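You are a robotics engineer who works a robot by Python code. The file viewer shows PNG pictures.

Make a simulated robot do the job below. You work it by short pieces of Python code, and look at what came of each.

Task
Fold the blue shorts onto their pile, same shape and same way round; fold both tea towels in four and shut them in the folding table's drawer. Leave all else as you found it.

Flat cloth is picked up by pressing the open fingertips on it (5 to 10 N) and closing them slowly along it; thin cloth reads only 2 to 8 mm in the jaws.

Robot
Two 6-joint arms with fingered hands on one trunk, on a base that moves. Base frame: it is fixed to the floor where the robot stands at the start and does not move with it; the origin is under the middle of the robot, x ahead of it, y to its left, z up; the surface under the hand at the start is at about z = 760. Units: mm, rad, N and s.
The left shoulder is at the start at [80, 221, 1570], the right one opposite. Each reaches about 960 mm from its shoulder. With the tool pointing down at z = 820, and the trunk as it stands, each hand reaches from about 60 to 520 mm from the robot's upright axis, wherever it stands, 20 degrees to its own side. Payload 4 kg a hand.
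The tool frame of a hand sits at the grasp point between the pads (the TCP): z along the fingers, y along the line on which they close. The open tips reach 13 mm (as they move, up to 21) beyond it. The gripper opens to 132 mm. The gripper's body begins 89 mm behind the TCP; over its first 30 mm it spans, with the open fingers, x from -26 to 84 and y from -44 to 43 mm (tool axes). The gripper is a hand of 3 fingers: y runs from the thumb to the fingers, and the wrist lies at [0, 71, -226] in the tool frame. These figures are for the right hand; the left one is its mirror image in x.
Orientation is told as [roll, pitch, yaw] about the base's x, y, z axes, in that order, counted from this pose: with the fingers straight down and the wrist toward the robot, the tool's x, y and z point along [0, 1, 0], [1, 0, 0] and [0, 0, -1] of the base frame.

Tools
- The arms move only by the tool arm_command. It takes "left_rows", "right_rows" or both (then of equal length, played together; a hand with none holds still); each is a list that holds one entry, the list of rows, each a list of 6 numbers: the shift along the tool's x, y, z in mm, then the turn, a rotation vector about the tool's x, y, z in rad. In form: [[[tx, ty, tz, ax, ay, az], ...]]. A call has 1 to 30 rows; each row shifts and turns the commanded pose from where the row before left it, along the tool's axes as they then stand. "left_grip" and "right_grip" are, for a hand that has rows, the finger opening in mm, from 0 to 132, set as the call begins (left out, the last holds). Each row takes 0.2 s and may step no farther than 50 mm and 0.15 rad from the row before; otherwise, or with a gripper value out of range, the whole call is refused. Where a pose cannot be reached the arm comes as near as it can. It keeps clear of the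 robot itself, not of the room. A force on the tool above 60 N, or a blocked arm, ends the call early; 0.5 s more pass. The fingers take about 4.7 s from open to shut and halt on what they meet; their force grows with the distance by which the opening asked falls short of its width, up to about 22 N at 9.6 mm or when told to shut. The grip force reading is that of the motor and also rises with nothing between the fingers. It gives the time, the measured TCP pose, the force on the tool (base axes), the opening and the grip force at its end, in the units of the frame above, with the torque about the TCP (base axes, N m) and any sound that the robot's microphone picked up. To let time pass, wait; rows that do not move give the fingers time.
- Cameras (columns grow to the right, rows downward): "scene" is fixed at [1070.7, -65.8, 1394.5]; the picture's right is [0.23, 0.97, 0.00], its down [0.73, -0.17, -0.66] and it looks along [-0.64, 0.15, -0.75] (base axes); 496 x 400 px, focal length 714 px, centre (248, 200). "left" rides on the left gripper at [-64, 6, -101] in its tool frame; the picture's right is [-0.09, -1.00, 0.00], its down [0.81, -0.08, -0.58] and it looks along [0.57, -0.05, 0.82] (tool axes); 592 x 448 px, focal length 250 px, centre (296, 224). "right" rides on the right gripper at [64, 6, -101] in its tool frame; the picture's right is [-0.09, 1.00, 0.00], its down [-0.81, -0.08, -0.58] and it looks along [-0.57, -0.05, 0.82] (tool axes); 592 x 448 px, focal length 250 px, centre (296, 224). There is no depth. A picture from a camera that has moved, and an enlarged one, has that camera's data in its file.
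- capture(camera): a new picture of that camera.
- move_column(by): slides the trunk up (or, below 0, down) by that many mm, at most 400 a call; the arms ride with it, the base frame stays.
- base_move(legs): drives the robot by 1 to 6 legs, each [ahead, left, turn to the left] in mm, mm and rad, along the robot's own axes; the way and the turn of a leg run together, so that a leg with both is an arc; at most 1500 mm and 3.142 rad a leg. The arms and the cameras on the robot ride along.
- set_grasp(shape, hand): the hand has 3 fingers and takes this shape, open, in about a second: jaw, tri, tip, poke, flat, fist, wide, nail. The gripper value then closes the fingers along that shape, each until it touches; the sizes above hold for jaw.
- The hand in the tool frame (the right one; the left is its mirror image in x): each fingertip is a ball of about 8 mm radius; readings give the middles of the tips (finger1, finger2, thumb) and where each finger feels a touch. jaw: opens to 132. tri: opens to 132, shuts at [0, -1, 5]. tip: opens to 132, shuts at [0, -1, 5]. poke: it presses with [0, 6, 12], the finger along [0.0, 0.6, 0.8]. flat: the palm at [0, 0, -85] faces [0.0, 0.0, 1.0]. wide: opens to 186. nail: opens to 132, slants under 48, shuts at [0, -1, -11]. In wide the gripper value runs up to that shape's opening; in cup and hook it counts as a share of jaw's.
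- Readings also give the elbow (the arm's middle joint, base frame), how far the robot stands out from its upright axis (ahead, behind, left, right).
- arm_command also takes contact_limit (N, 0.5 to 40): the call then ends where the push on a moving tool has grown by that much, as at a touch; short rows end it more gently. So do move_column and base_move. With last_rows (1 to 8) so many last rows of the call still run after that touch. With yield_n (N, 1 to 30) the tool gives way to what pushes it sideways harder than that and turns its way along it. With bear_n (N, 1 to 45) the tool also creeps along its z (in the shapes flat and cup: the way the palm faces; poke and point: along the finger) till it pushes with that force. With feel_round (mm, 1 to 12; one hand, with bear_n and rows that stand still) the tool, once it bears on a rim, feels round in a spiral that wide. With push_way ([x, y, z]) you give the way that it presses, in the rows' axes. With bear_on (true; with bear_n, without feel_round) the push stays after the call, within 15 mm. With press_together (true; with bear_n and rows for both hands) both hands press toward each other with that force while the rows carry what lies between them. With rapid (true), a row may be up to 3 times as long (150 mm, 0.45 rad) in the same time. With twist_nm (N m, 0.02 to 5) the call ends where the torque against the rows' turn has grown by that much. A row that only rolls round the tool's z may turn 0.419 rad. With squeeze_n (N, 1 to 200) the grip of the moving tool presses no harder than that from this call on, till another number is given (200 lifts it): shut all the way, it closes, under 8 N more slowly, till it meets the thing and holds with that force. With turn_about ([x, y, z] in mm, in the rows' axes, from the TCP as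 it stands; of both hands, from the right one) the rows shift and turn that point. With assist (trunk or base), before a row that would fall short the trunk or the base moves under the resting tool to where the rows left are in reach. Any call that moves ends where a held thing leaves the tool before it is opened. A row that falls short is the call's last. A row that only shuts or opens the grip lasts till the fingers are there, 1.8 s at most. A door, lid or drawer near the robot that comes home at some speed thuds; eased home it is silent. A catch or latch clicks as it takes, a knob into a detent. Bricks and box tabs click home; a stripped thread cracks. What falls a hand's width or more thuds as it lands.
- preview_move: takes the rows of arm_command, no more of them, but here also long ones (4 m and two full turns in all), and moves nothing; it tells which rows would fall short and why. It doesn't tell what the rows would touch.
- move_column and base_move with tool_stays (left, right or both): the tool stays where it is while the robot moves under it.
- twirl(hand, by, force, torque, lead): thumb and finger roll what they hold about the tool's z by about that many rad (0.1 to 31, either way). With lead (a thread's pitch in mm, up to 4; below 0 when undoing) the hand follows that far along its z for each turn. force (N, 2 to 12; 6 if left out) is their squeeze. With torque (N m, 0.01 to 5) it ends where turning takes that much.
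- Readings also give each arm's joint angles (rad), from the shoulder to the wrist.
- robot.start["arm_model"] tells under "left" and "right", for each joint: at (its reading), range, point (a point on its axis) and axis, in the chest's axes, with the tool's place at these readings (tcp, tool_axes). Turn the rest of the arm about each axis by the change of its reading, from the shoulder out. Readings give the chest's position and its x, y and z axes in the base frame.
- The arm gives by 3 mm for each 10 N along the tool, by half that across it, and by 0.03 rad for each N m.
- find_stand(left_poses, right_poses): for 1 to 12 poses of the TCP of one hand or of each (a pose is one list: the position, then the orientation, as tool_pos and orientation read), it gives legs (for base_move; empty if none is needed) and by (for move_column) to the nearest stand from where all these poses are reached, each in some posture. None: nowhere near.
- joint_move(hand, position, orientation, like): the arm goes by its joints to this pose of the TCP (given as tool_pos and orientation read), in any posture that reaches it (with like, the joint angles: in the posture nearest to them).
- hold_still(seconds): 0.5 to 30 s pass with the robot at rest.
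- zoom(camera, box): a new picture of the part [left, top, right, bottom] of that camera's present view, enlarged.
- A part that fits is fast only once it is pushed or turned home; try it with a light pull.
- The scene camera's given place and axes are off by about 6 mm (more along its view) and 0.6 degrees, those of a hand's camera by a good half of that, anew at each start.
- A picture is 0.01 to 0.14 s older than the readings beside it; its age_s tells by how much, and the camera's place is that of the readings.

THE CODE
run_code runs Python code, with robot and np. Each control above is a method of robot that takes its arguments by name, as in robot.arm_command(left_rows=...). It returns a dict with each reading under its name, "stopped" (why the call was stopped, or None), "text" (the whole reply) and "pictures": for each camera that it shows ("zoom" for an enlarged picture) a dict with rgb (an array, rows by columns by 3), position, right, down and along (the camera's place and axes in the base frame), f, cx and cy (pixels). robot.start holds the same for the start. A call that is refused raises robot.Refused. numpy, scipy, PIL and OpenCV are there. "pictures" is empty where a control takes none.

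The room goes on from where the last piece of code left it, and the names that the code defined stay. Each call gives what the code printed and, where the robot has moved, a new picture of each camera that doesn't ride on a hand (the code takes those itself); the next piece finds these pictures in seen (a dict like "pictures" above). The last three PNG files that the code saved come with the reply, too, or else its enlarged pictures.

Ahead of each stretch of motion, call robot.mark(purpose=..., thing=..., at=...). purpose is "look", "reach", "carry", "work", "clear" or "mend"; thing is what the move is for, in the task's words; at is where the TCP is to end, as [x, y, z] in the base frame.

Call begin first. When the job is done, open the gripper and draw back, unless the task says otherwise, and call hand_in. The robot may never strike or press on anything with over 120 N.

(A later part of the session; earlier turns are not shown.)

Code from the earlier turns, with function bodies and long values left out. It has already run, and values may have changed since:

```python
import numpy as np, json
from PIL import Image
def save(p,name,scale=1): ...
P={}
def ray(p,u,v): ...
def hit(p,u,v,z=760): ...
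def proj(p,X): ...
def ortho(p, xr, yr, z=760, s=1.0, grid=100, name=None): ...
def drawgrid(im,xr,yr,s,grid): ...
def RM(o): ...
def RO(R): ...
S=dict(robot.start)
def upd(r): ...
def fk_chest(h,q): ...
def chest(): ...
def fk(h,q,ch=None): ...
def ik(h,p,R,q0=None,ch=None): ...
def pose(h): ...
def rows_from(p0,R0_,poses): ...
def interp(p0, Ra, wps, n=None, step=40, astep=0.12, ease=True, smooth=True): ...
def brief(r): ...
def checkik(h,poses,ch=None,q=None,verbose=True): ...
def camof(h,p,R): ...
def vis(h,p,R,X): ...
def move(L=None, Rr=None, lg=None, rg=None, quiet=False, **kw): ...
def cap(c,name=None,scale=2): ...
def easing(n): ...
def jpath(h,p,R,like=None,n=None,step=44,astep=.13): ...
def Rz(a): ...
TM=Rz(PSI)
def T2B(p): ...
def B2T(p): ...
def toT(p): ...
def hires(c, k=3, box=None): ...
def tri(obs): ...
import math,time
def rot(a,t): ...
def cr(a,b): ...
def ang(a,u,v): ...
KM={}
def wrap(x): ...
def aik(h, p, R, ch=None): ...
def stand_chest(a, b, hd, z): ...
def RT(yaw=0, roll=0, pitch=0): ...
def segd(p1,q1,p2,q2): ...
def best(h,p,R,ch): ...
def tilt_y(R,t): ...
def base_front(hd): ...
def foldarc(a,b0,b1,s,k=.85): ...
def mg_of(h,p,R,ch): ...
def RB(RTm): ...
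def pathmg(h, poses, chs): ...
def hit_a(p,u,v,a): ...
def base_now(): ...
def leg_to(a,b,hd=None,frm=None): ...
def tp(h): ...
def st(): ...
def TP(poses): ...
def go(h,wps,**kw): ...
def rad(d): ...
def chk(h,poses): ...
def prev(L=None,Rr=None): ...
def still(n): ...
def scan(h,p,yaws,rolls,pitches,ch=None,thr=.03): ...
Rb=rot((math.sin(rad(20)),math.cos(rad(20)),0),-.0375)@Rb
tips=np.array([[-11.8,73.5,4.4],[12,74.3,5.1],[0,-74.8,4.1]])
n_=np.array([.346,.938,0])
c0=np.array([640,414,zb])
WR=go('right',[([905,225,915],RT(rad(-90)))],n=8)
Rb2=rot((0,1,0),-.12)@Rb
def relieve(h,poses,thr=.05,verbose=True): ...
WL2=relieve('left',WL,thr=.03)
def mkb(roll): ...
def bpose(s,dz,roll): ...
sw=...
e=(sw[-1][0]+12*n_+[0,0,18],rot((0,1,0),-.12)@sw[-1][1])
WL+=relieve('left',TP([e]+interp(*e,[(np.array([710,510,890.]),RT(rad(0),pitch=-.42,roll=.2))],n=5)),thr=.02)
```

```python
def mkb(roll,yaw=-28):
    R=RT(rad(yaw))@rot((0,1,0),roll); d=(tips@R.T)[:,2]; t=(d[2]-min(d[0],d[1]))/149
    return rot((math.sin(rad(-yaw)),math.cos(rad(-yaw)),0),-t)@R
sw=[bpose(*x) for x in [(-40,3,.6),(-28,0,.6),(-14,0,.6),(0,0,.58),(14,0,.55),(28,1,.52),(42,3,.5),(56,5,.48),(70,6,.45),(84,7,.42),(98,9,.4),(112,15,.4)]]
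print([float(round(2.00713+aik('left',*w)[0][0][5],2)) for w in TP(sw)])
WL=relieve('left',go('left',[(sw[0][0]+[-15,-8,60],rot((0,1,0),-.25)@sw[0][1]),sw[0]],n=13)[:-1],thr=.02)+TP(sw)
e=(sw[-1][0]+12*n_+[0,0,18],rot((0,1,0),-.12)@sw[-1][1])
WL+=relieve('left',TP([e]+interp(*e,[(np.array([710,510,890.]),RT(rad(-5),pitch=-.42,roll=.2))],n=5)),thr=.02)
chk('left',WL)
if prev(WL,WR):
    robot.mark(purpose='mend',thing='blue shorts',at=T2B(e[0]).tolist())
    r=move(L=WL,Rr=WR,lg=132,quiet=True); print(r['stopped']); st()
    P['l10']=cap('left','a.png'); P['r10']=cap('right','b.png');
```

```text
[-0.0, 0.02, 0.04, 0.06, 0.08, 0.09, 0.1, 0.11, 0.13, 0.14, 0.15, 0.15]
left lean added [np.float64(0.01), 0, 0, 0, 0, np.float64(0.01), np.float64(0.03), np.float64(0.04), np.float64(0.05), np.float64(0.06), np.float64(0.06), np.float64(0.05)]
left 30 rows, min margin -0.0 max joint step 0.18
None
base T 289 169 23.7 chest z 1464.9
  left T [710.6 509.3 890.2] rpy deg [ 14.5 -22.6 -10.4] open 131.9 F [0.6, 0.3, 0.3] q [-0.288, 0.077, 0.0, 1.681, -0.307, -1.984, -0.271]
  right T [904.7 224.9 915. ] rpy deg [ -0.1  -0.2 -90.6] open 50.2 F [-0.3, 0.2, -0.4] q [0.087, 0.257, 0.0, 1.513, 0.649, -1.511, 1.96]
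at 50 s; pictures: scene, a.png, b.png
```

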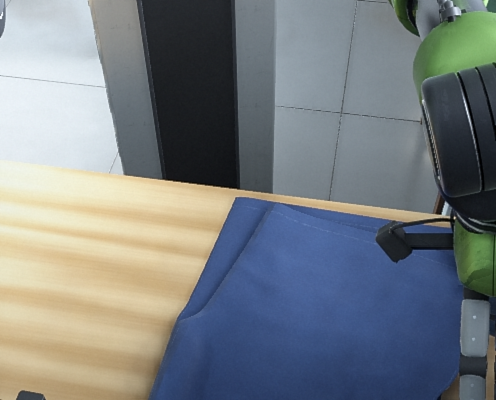

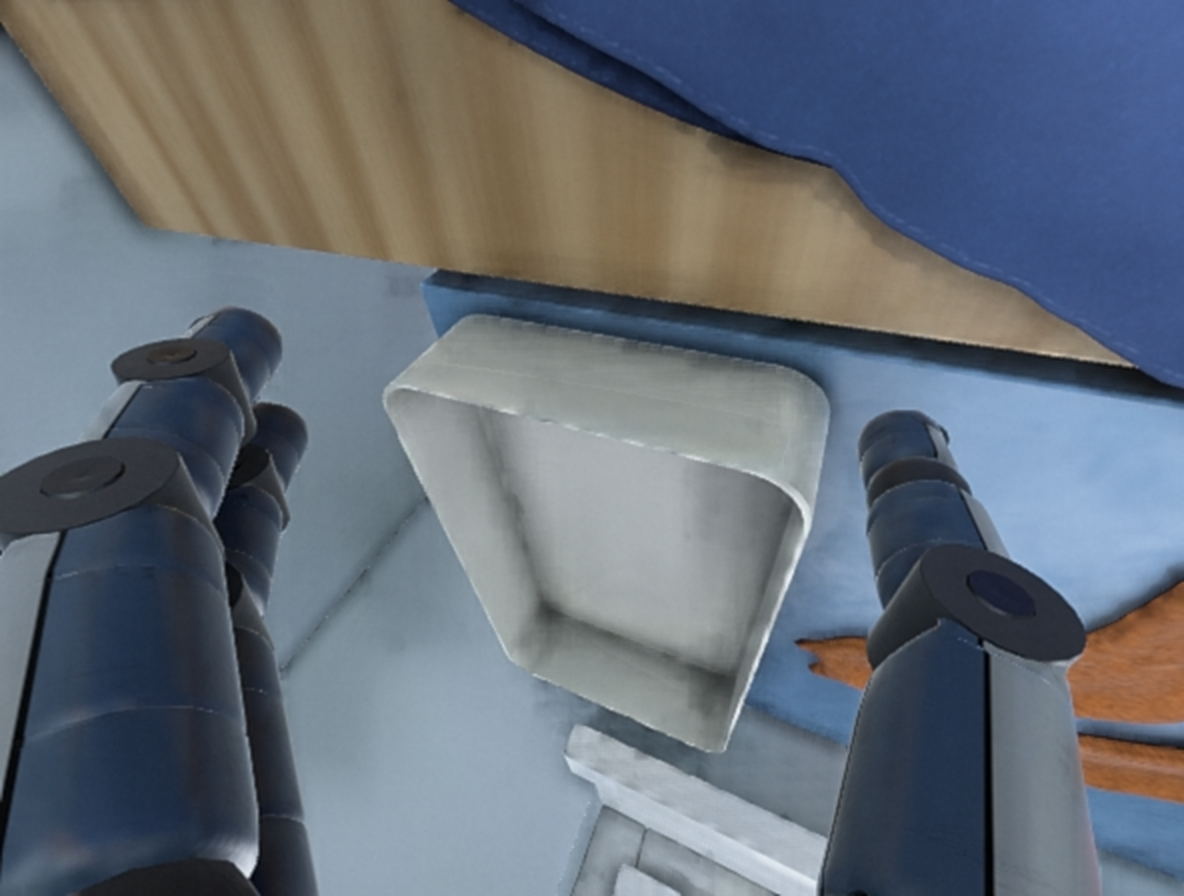

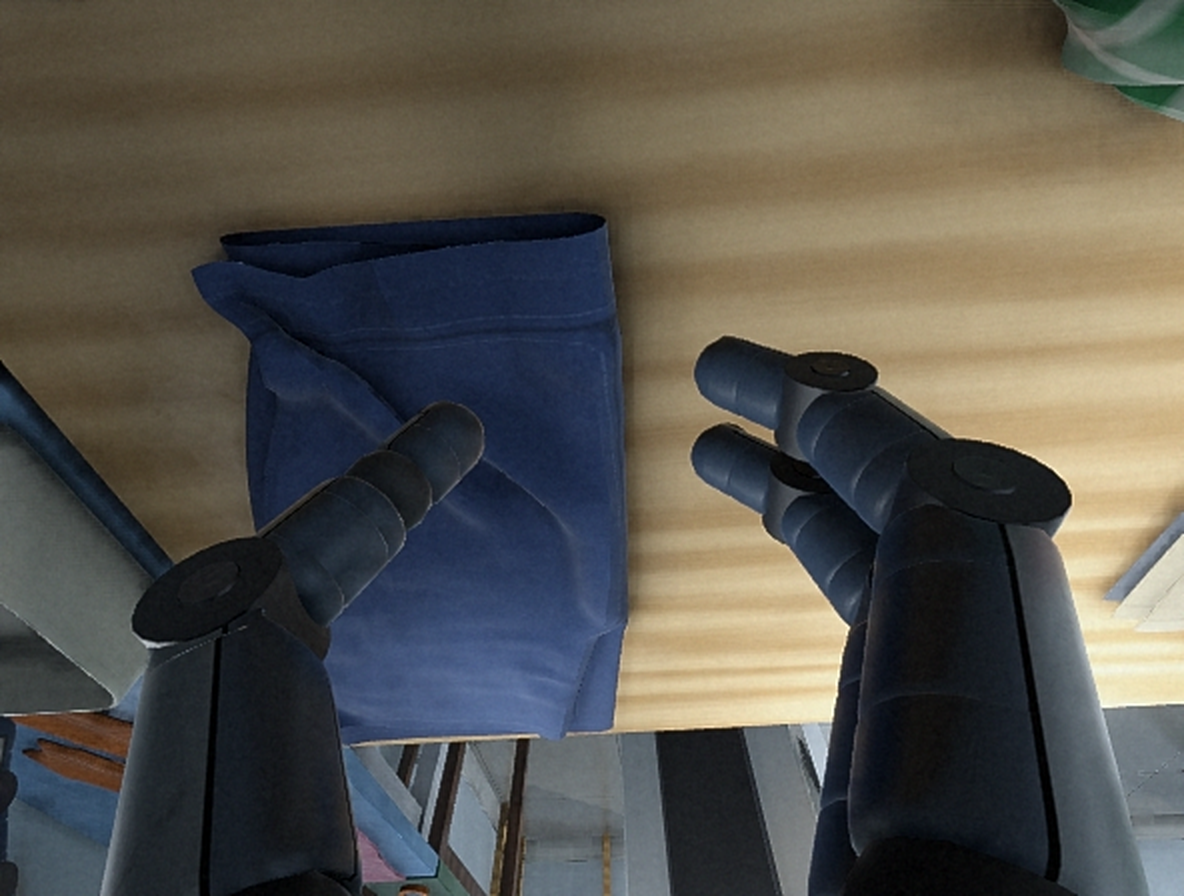

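```python
def base_clear(a,b,hd,pts,hx=275,hy=262,rr=105):
    out=[]
    for p in pts:
        d=np.abs((Rz(-hd)@np.array([p[0]-a,p[1]-b,0]))[:2])-np.array([hx-rr,hy-rr])
        out.append(np.linalg.norm(np.maximum(d,0))+min(d.max(),0)-rr)
    return min(out)
LEGS=[(a,b) for a in(465,502) for b in(500,537,-422,-460)]+[(a,b) for a in(35,72) for b in(570,600)]+[(-38,570)]
print('now',base_clear(*base_now(),LEGS))
for hd,a,b in[(0,380,190),(0,420,190),(10,380,160),(10,410,155),(20,380,140),(20,410,130)]:
    s=f'{hd} {a} {b} clr {base_clear(a,b,rad(hd),LEGS):.0f} '
    for zc in[1435,1465,1495,1525]:
        ch=stand_chest(a,b,rad(hd),zc)
        ms=[mg_of(h,[905,bb,778],RT(rad(0),roll=ro),ch) for h,bb,ro in[('left',378,-.22),('right',234,.22)]]
        s+=f'| {zc}: {ms[0]:.2f} {ms[1]:.2f} '
    print(s)
ortho(toT(P['r1h']),(-400,1300),(-1500,200),z=0,s=.55,name='a.png');
ortho(toT(P['right']),(-1000,1000),(-2000,0),z=0,s=.5,name='b.png');
ortho(toT(P['r10']),(760,980),(160,480),z=775,s=3.5,grid=20,name='c.png');
```

```text
now 39.96762201546309
0 380 190 clr 48 | 1435: -0.05 0.21 | 1465: 0.07 -9.00 | 1495: 0.26 -9.00 | 1525: -9.00 -9.00 
0 420 190 clr 48 | 1435: -0.12 0.10 | 1465: -0.02 0.22 | 1495: 0.10 -9.00 | 1525: 0.27 -9.00 
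10 380 160 clr 52 | 1435: 0.07 0.13 | 1465: -9.00 0.26 | 1495: -9.00 -9.00 | 1525: -9.00 -9.00 
10 410 155 clr 62 | 1435: -0.03 0.09 | 1465: 0.11 0.20 | 1495: -9.00 0.34 | 1525: -9.00 -9.00 
20 380 140 clr 50 | 1435: -9.00 0.08 | 1465: -9.00 0.18 | 1495: -9.00 0.31 | 1525: -9.00 -9.00 
20 410 130 clr 60 | 1435: 0.16 0.07 | 1465: -9.00 0.16 | 1495: -9.00 0.27 | 1525: -9.00 0.40
at 50 s; pictures: a.png, b.png, c.png
```

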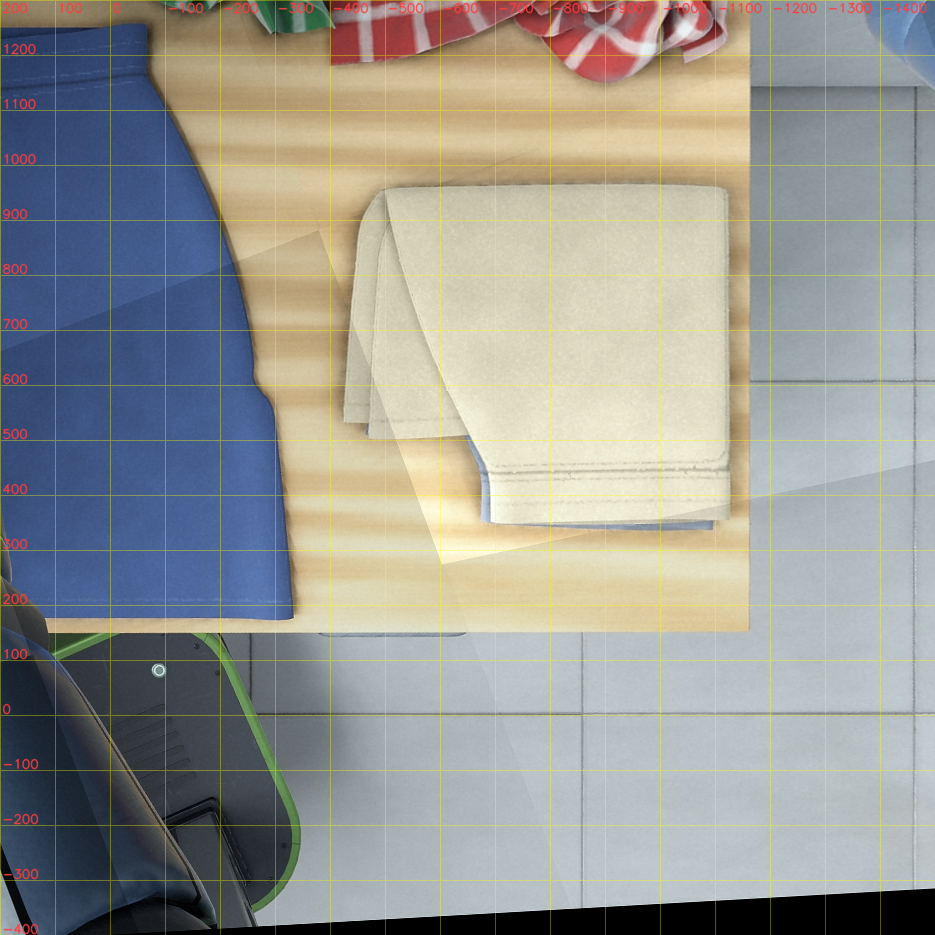

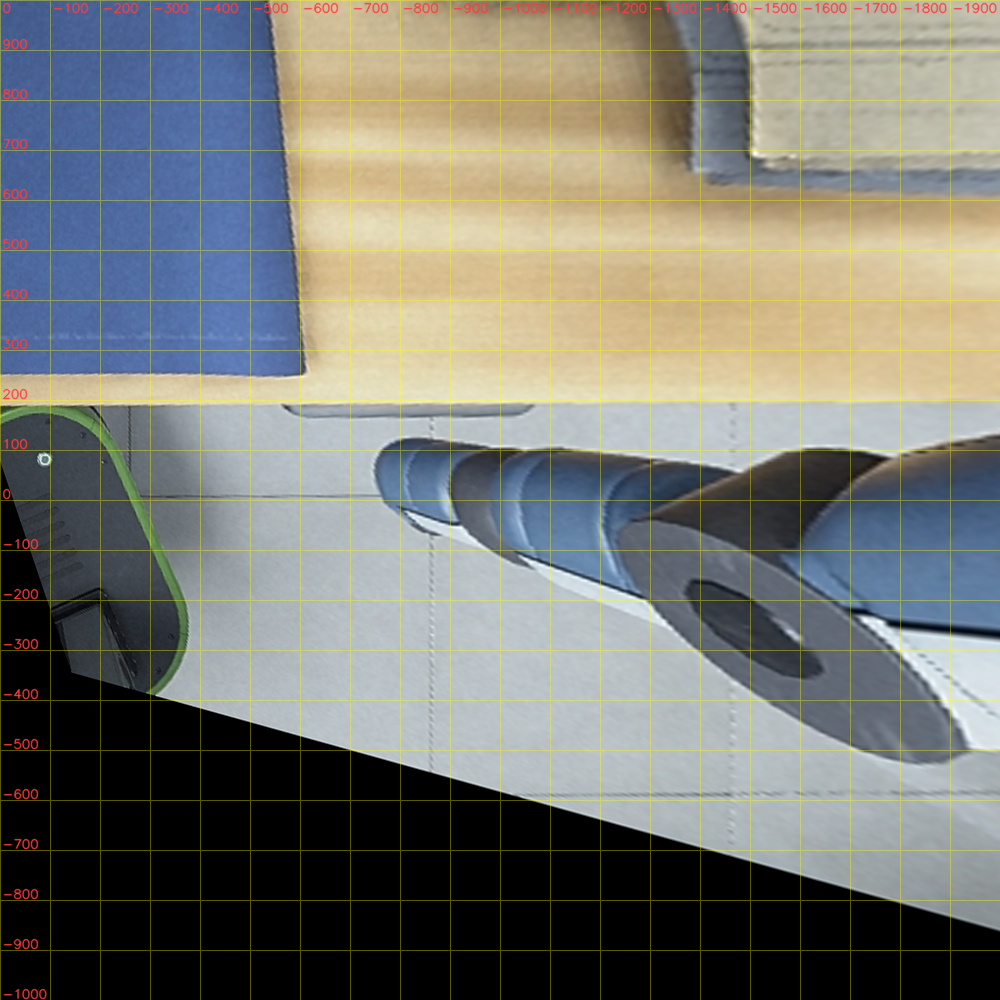

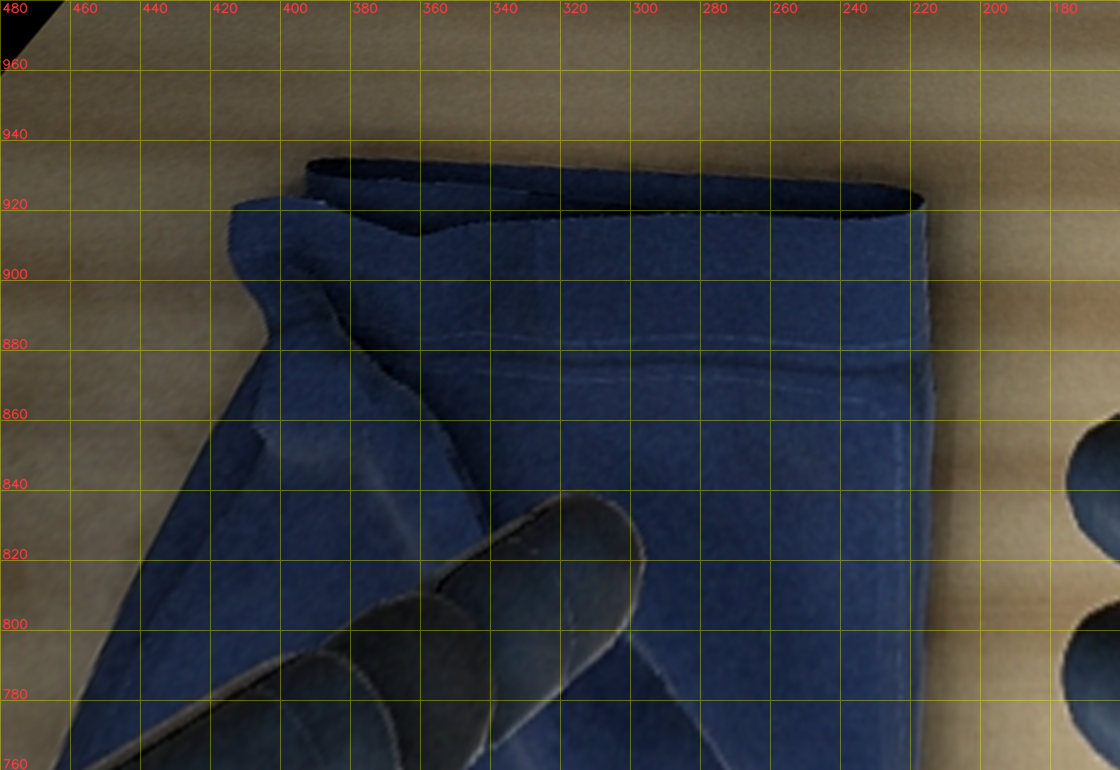

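```python
def rel_pose(p,R,stand):
    # pose wanted (table frame) at a future stand -> same pose relative to the robot now
    a0,b0,h0=base_now(); a,b,h=stand; Q=Rz(h0-h)
    return Q@(np.array(p,float)-[a,b,0])+[a0,b0,0], Q@R
ST=(412,168,rad(6)); print(base_clear(*ST,LEGS))
pl=rel_pose([895,376,860],RT(0,roll=-.22,pitch=-.25),ST); pr=rel_pose([890,236,860],RT(0,roll=.22,pitch=-.2),ST)
print(pl[0],pr[0])
WL=relieve('left',go('left',[pl],n=16),thr=.02); WR=jpath('right',T2B(pr[0]),TM@pr[1],n=16)
chk('left',WL);chk('right',WR)
print([round(np.linalg.norm(a[0]-b[0])) for a,b in zip(WL,WR)]); print([round(w[0][2]) for w in WR])
print(prev(WL,WR))
leg=leg_to(*ST); print(leg)
for s in np.linspace(0,1,6):
    a0,b0,h0=base_now(); print(round(base_clear(a0+(ST[0]-a0)*s,b0+(ST[1]-b0)*s,h0+(ST[2]-h0)*s,LEGS)),end=' ')
```

```text
58.77370756817788
[685.80387131 514.48172917 860.        ] [723.63702442 379.59788089 860.        ]
left lean added [0, np.float64(0.01), np.float64(0.03), np.float64(0.04), np.float64(0.05), np.float64(0.06), np.float64(0.07), np.float64(0.08), np.float64(0.09), np.float64(0.1), np.float64(0.11), np.float64(0.12), np.float64(0.13), np.float64(0.14), np.float64(0.14), np.float64(0.15)]
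left 16 rows, min margin 0.02 max joint step 0.03
right 16 rows, min margin 0.06 max joint step 0.1
[341, 332, 320, 309, 296, 282, 268, 253, 238, 222, 205, 189, 173, 157, 146, 140]
[913, 908, 904, 899, 895, 891, 887, 883, 880, 876, 873, 870, 867, 864, 861, 860]
True
[119.01694190103414, -33.01200426379221, -0.3091592653589793]
40 28 27 35 46 59
at 50 s; pictures: scene
```

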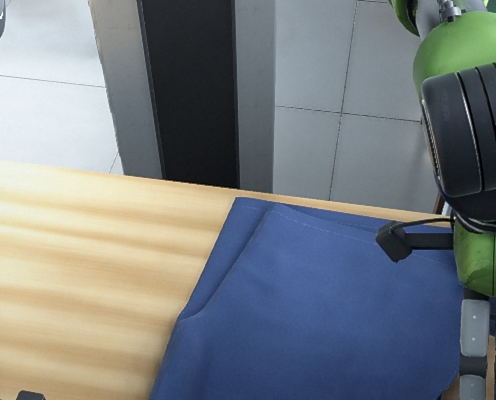

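```python
ST=(412,158,rad(7))
pl=rel_pose([895,378,860],RT(0,roll=-.22,pitch=-.36),ST); pr=rel_pose([890,232,860],RT(0,roll=.22,pitch=-.2),ST)
WL=relieve('left',go('left',[pl],n=16),thr=.02); WR=jpath('right',T2B(pr[0]),TM@pr[1],n=16)
chk('left',WL);chk('right',WR)
if prev(WL,WR):
    robot.mark(purpose='reach',thing='blue shorts',at=T2B([890,232,860]).tolist())
    r=move(L=WL,Rr=WR,lg=50,quiet=True); print(r['stopped'])
    r=upd(robot.base_move(legs=[leg_to(*ST)])); print(r['stopped']); st()
    P['l11']=cap('left','a.png'); P['r11']=cap('right','b.png');
    a=ortho(toT(P['l11']),(800,980),(180,460),z=772,s=3,grid=20); b=ortho(toT(P['r11']),(800,980),(180,460),z=772,s=3,grid=20)
    Image.fromarray(np.vstack([a,b])).save('c.png')
```

```text
left lean added [0, np.float64(0.0), np.float64(0.01), np.float64(0.01), np.float64(0.02), np.float64(0.02), np.float64(0.03), np.float64(0.03), np.float64(0.03), np.float64(0.03), np.float64(0.03), np.float64(0.04), np.float64(0.04), np.float64(0.04), np.float64(0.04), np.float64(0.04)]
left 16 rows, min margin 0.02 max joint step 0.03
right 16 rows, min margin 0.06 max joint step 0.09
None
None
base T 414 157 7.3 chest z 1465.0
  left T [893.3 381.  861.2] rpy deg [-13.3 -22.3   4.9] open 49.5 F [0.9, -1.3, 0.0] q [-0.024, 0.072, 0.0, 1.604, 0.187, -1.995, -0.093]
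  right T [887.8 234.7 861.4] rpy deg [ 12.8 -11.1  -2.3] open 50.2 F [0.1, -0.5, -0.3] q [-0.408, 0.201, 0.0, 1.442, 0.456, -1.955, 0.583]
at 57 s; pictures: scene, a.png, b.png, c.png
```

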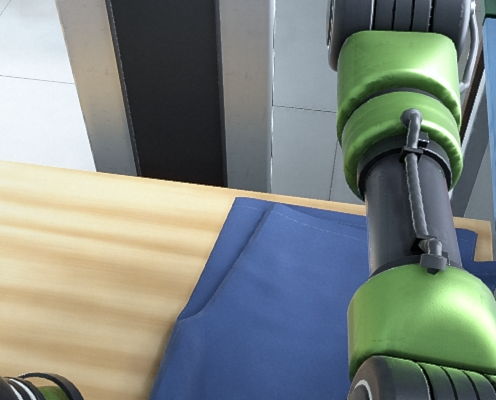

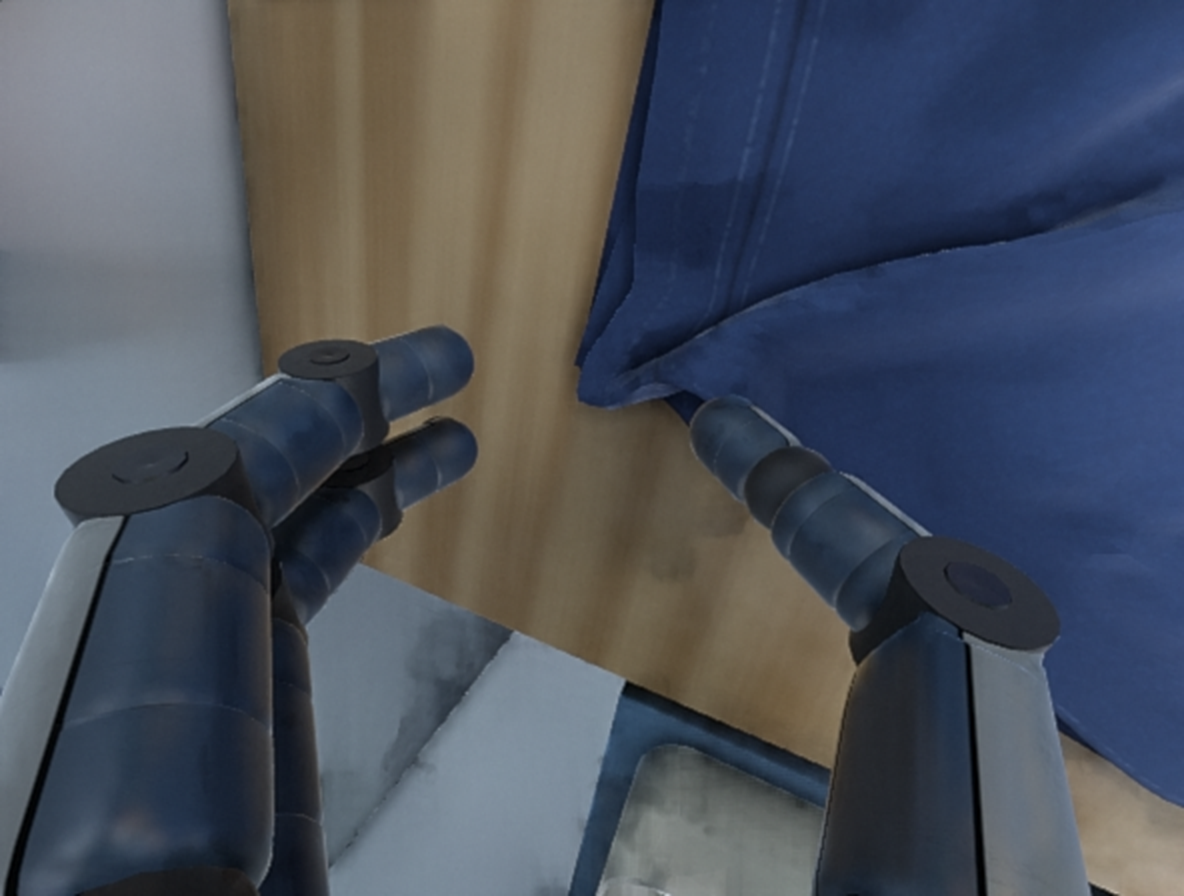

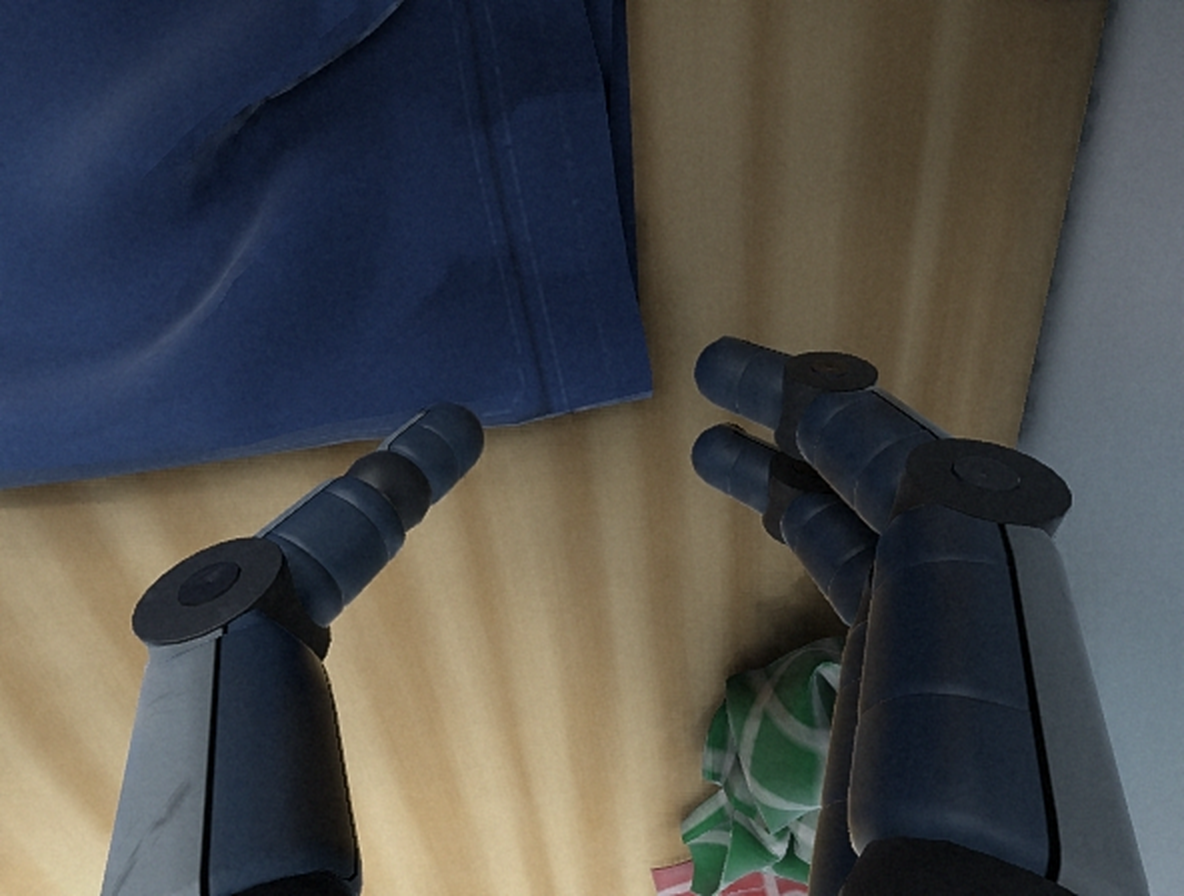

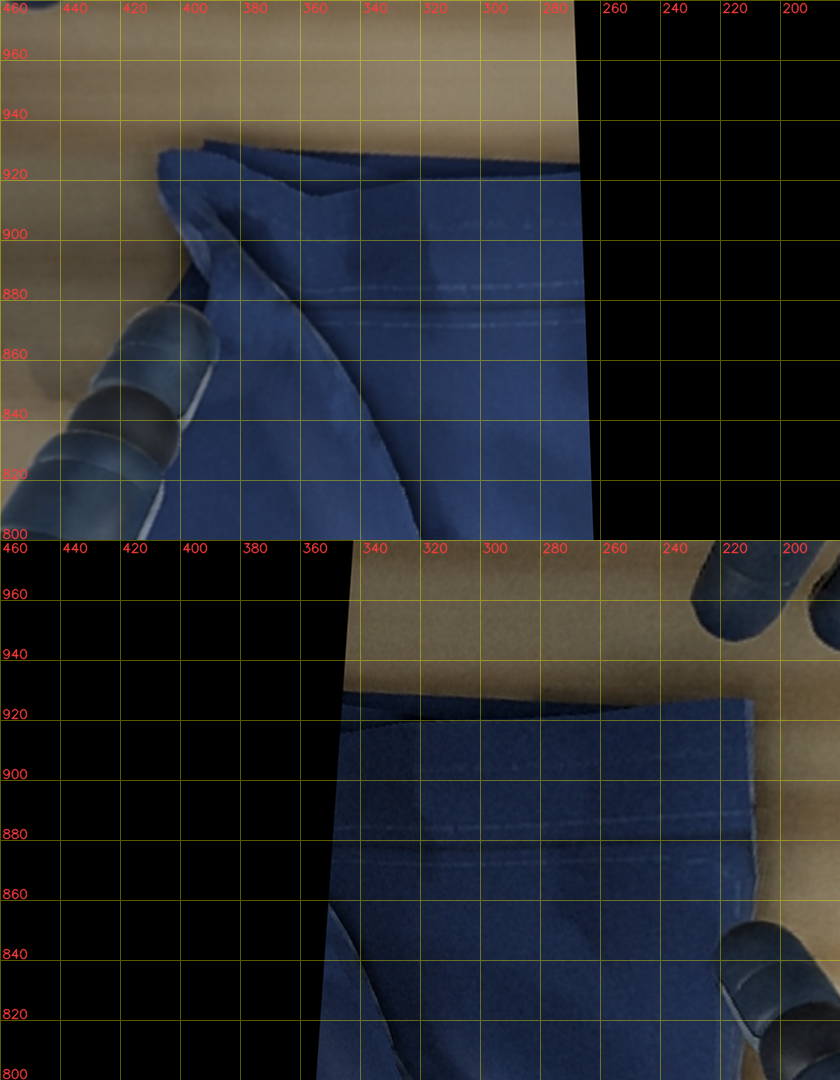

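```python
WL=relieve('left',go('left',[([915,370,812],RT(0,roll=-.29,pitch=-.14)),([918,369,787],RT(0,roll=-.3))],n=9),thr=.01)
WR=relieve('right',go('right',[([905,229,812],RT(0,roll=.29,pitch=-.06)),([909,228,787],RT(0,roll=.3))],n=9),thr=.01)
chk('left',WL);chk('right',WR)
if prev(WL,WR):
    robot.mark(purpose='reach',thing='blue shorts',at=T2B([909,230,778]).tolist())
    r=move(L=WL,Rr=WR,lg=35,rg=35,quiet=True); print(r['stopped']); st()
    r=upd(robot.arm_command(left_rows=still(5),right_rows=still(5),bear_n=7)); print(r['stopped']); st()
    cap('left','a.png'); cap('right','b.png');
```

```text
left lean added [0, np.float64(0.01), np.float64(0.02), np.float64(0.03), np.float64(0.02), np.float64(0.0), 0, 0, 0]
left 9 rows, min margin 0.01 max joint step 0.15
right 9 rows, min margin 0.06 max joint step 0.09
None
base T 414 157 7.3 chest z 1464.9
  left T [918.4 368.6 786.1] rpy deg [-17.3   0.    0.1] open 36.7 F [0.8, -1.5, 1.2] q [-0.038, 0.515, 0.0, 0.703, 0.182, -1.944, -0.197]
  right T [909.6 227.7 786.6] rpy deg [17.3  0.2  0.2] open 35.5 F [-0.6, 0.4, -0.1] q [-0.302, 0.421, 0.0, 0.859, 0.513, -1.834, 0.309]
None
base T 414 157 7.3 chest z 1465.1
  left T [919.  366.6 779.8] rpy deg [-17.3   0.    0.1] open 37.2 F [0.8, -1.2, 1.9] q [-0.044, 0.538, 0.0, 0.641, 0.182, -1.906, -0.202]
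  right T [910.  230.6 778.4] rpy deg [17.2  0.3  0.3] open 35.2 F [-0.9, -1.2, 7.4] q [-0.307, 0.449, 0.0, 0.787, 0.51, -1.796, 0.291]
at 61 s; pictures: scene, a.png, b.png
```

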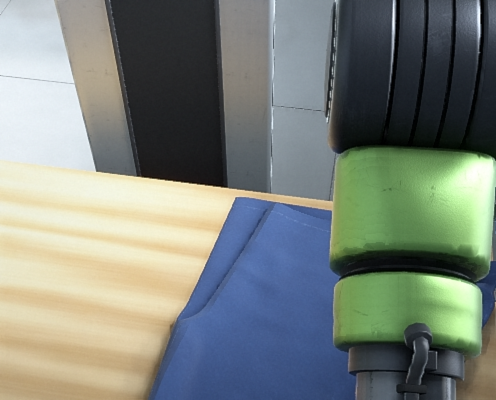

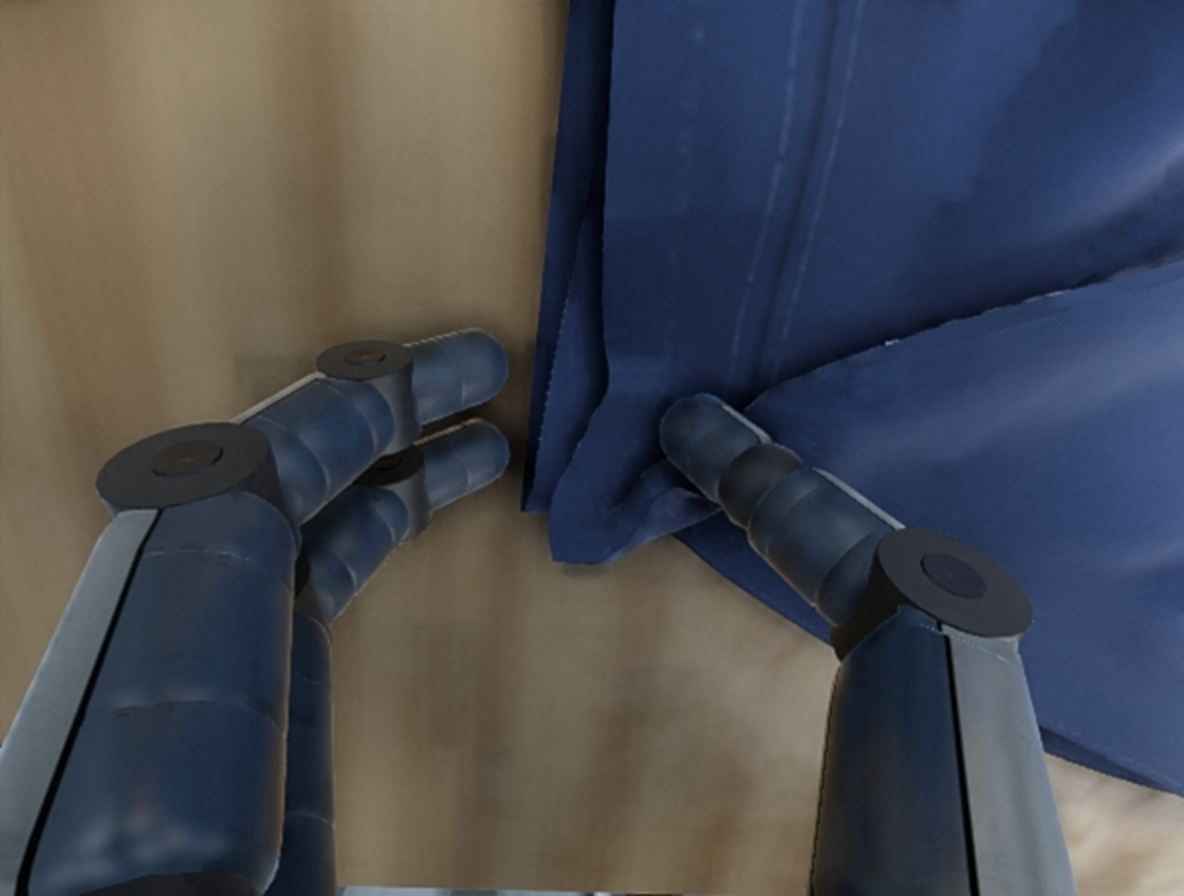

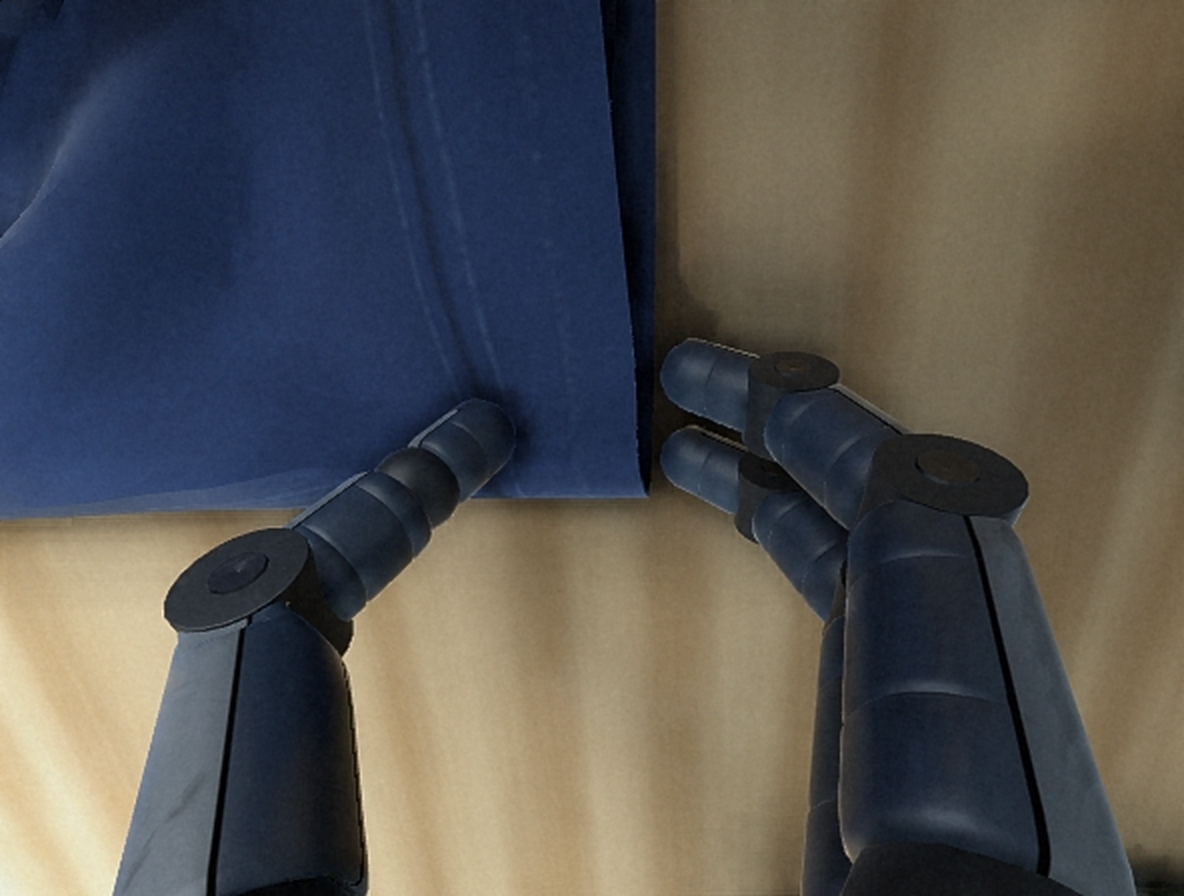

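```python
r=upd(robot.arm_command(left_rows=still(3),bear_n=7)); print(r['stopped']); st()
robot.mark(purpose='work',thing='blue shorts',at=T2B([910,230,778]).tolist())
r=upd(robot.arm_command(left_rows=still(8),right_rows=still(8),left_grip=0,right_grip=0,bear_n=7)); print(r['stopped']); st()
print(S['left_fingertips'],S['right_fingertips'],S['left_gripper_force'],S['right_gripper_force'])
for c,n in[('left','a.png'),('right','b.png')]:
    z=robot.zoom(camera=c,box=[170,110,430,306])['pictures']['zoom']; im=np.asarray(z['rgb']).astype(float); Image.fromarray((255*(im/255)**.7).astype('uint8')).resize((888,672),Image.LANCZOS).save(n)
```

```text
None
base T 414 157 7.3 chest z 1465.0
  left T [919.3 366.2 778.9] rpy deg [-17.2   0.1   0.1] open 36.0 F [1.4, -0.3, 4.9] q [-0.044, 0.546, 0.0, 0.623, 0.182, -1.897, -0.202]
  right T [910.  230.5 778.7] rpy deg [17.2  0.3  0.3] open 34.3 F [-0.9, -1.1, 7.7] q [-0.305, 0.449, 0.0, 0.785, 0.51, -1.796, 0.291]
None
base T 414 157 7.3 chest z 1465.0
  left T [919.3 365.6 777.5] rpy deg [-17.4   0.2  -0. ] open 4.2 F [0.0, -1.4, 7.5] q [-0.044, 0.553, 0.0, 0.604, 0.183, -1.887, -0.204]
  right T [910.1 231.7 776.9] rpy deg [17.3  0.2  0.2] open 7.5 F [-0.2, -0.8, 7.1] q [-0.307, 0.454, 0.0, 0.771, 0.51, -1.785, 0.288]
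[[-12.5, -3.4, 2.7], [11.9, -0.3, 2.9], [-0.6, -14.0, 1.3]] [[11.6, -4.4, 3.6], [-12.0, -0.1, 3.4], [-0.1, -17.2, 2.5]] 21.7 22.2
at 67 s; pictures: scene, a.png, b.png
```

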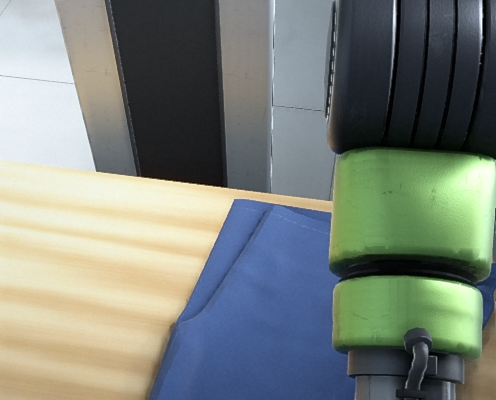

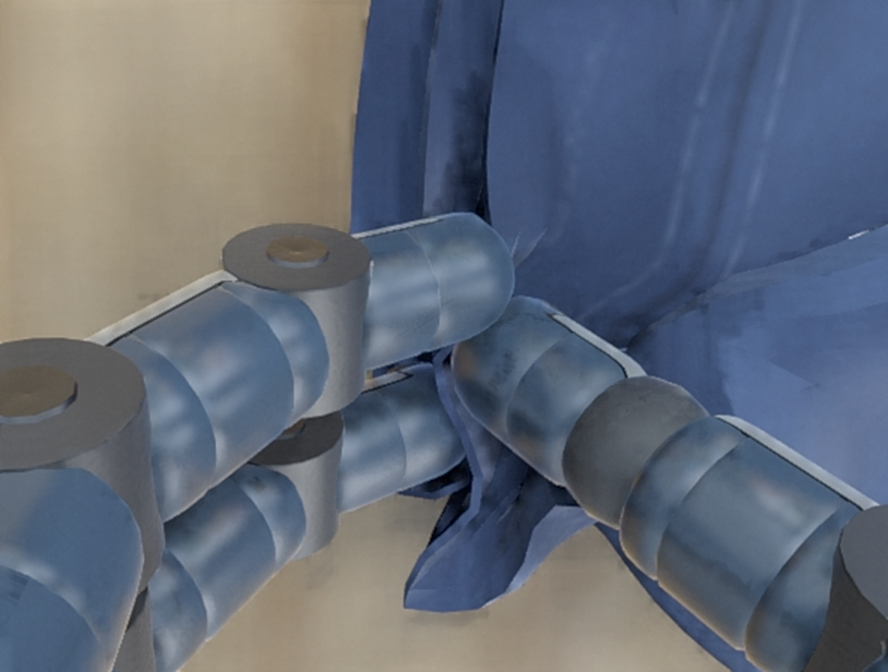

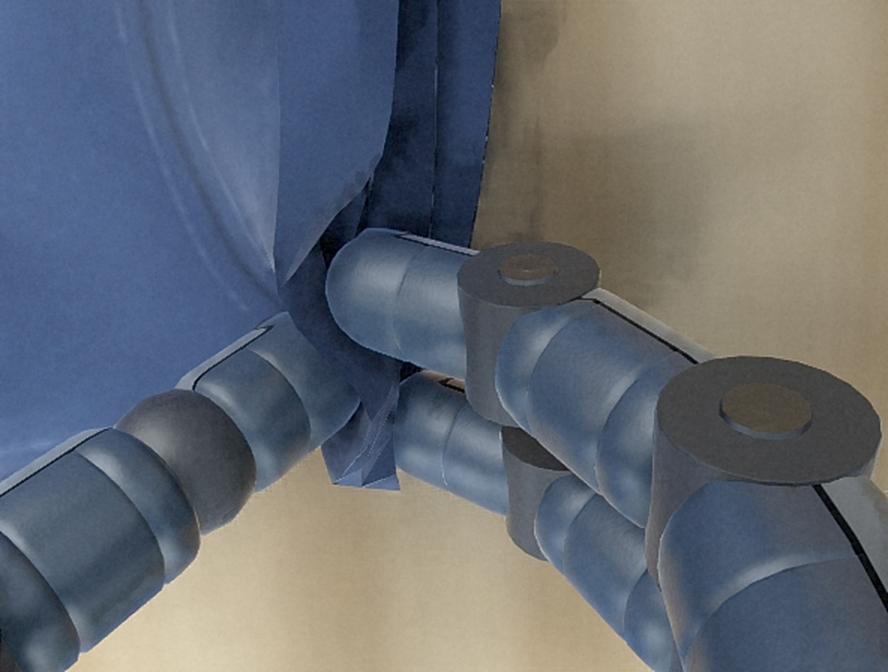

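```python
def lifted(h,d,dpitch,steps):
    pass
pl,Rl=tp('left'); pr,Rr_=tp('right')
def pit(R,t): return rot((0,1,0),t)@R
WL=relieve('left',go('left',[(pl+[-2,0,35],pit(Rl,-.2)),(pl+[-10,0,110],pit(Rl,-.55))],n=8),thr=.02)
WR=relieve('right',go('right',[(pr+[0,0,35],pit(Rr_,-.2)),(pr+[-4,0,110],pit(Rr_,-.55))],n=8),thr=.02)
chk('left',WL);chk('right',WR)
if prev(WL,WR):
    robot.mark(purpose='carry',thing='blue shorts',at=T2B([906,231,887]).tolist())
    r=move(L=WL,Rr=WR,quiet=True); print(r['stopped']); st()
    def bright(p,n,g=.7,sc=2):
        im=np.asarray(p['rgb']).astype(float); im=Image.fromarray((255*(im/255)**g).astype('uint8')); im.resize((int(im.width*sc),int(im.height*sc)),Image.LANCZOS).save(n)
    bright(cap('left'),'a.png'); bright(cap('right'),'b.png')
```

```text
left 8 rows, min margin 0.03 max joint step 0.21
right 8 rows, min margin 0.2 max joint step 0.17
None
base T 414 157 7.3 chest z 1464.9
  left T [908.2 365.1 885.6] rpy deg [-17.4 -31.4   0.1] open 2.7 F [1.1, -1.4, 0.1] q [-0.017, 0.033, 0.0, 1.695, 0.223, -1.915, -0.232]
  right T [905.2 231.8 884.3] rpy deg [ 17.  -31.3   0.1] open 4.9 F [-0.5, -0.6, -0.9] q [-0.447, 0.037, 0.0, 1.688, 0.286, -1.737, 0.447]
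at 69 s; pictures: scene, a.png, b.png
```

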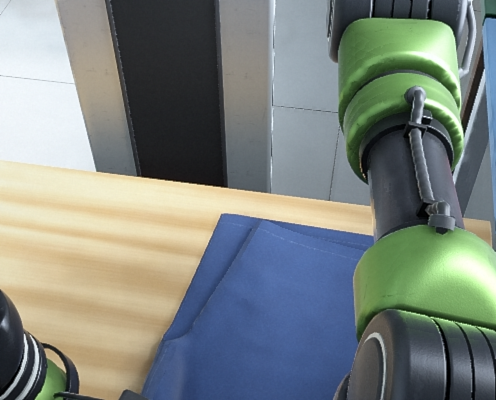

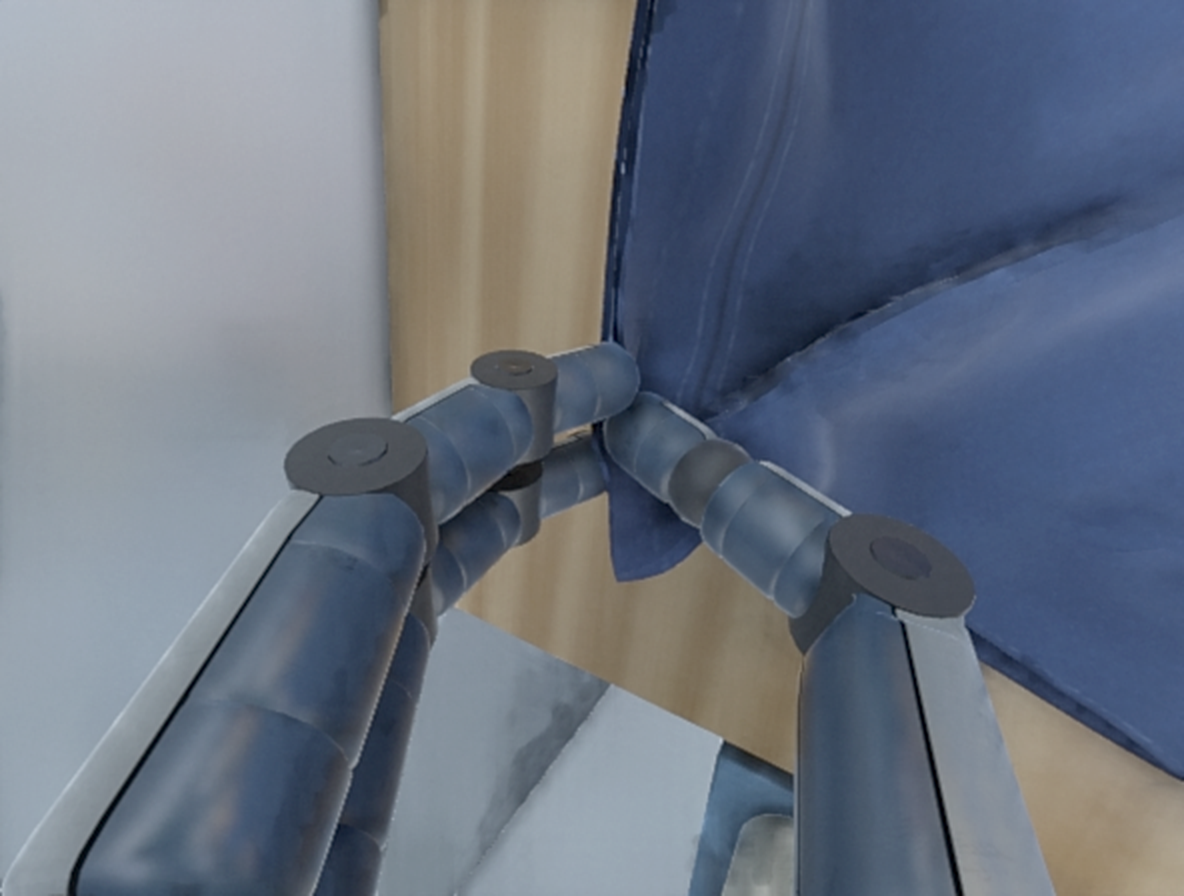

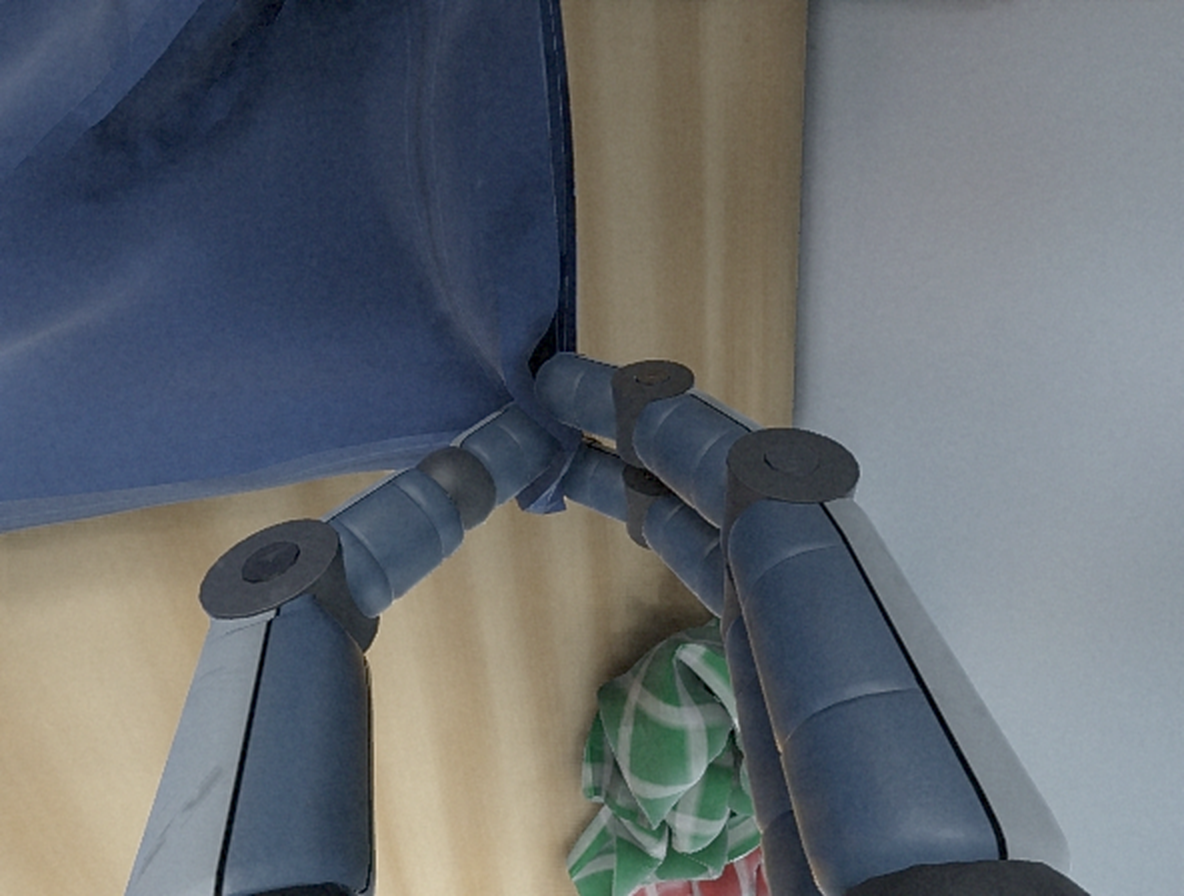

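```python
RL0=RT(0,roll=-.3); RR0=RT(0,roll=.3)
def pair(wps,n=None,sep=135,**kw):
    # wps: (a, b of right TCP, z, pitch)
    L=go('left',[([a,b+sep,z],pit(RL0,t)) for a,b,z,t in wps],n=n,**kw); R=go('right',[([a,b,z],pit(RR0,t)) for a,b,z,t in wps],n=len(L),**kw)
    return L,R
WL,WR=pair([(925,226,1000,-.9),(975,215,1195,-1.25)],n=12)
chk('left',WL);chk('right',WR)
if prev(WL,WR):
    robot.mark(purpose='carry',thing='blue shorts',at=T2B([975,215,1310]).tolist())
    r=move(L=WL,Rr=WR,quiet=True); print(r['stopped']); st()
    r=upd(robot.move_column(by=112)); print(r['stopped']); st()
    bright(cap('left'),'a.png'); bright(cap('right'),'b.png')
```

```text
left 12 rows, min margin 0.1 max joint step 0.1
right 12 rows, min margin 0.15 max joint step 0.09
None
base T 414 157 7.3 chest z 1464.9
  left T [ 974.6  348.7 1195. ] rpy deg [-16.5 -71.5  -0.7] open 2.9 F [2.6, -1.2, 0.7] q [-0.049, 0.105, 0.0, 2.33, 0.281, -1.911, -0.176]
  right T [ 973.9  214.4 1194.4] rpy deg [ 16.7 -71.7   0.6] open 4.8 F [-1.4, -1.9, -1.7] q [-0.504, 0.115, 0.0, 2.313, -0.115, -1.861, 0.307]
None
base T 414 157 7.3 chest z 1577.3
  left T [ 975.4  348.5 1306.6] rpy deg [-16.5 -71.5  -0.7] open 2.9 F [2.4, -1.6, 1.3] q [-0.049, 0.105, 0.0, 2.328, 0.281, -1.908, -0.176]
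  right T [ 974.2  214.8 1305.3] rpy deg [ 16.7 -71.6   0.6] open 4.8 F [-1.4, -2.3, -2.2] q [-0.504, 0.113, 0.0, 2.309, -0.115, -1.857, 0.307]
at 75 s; pictures: scene, a.png, b.png
```

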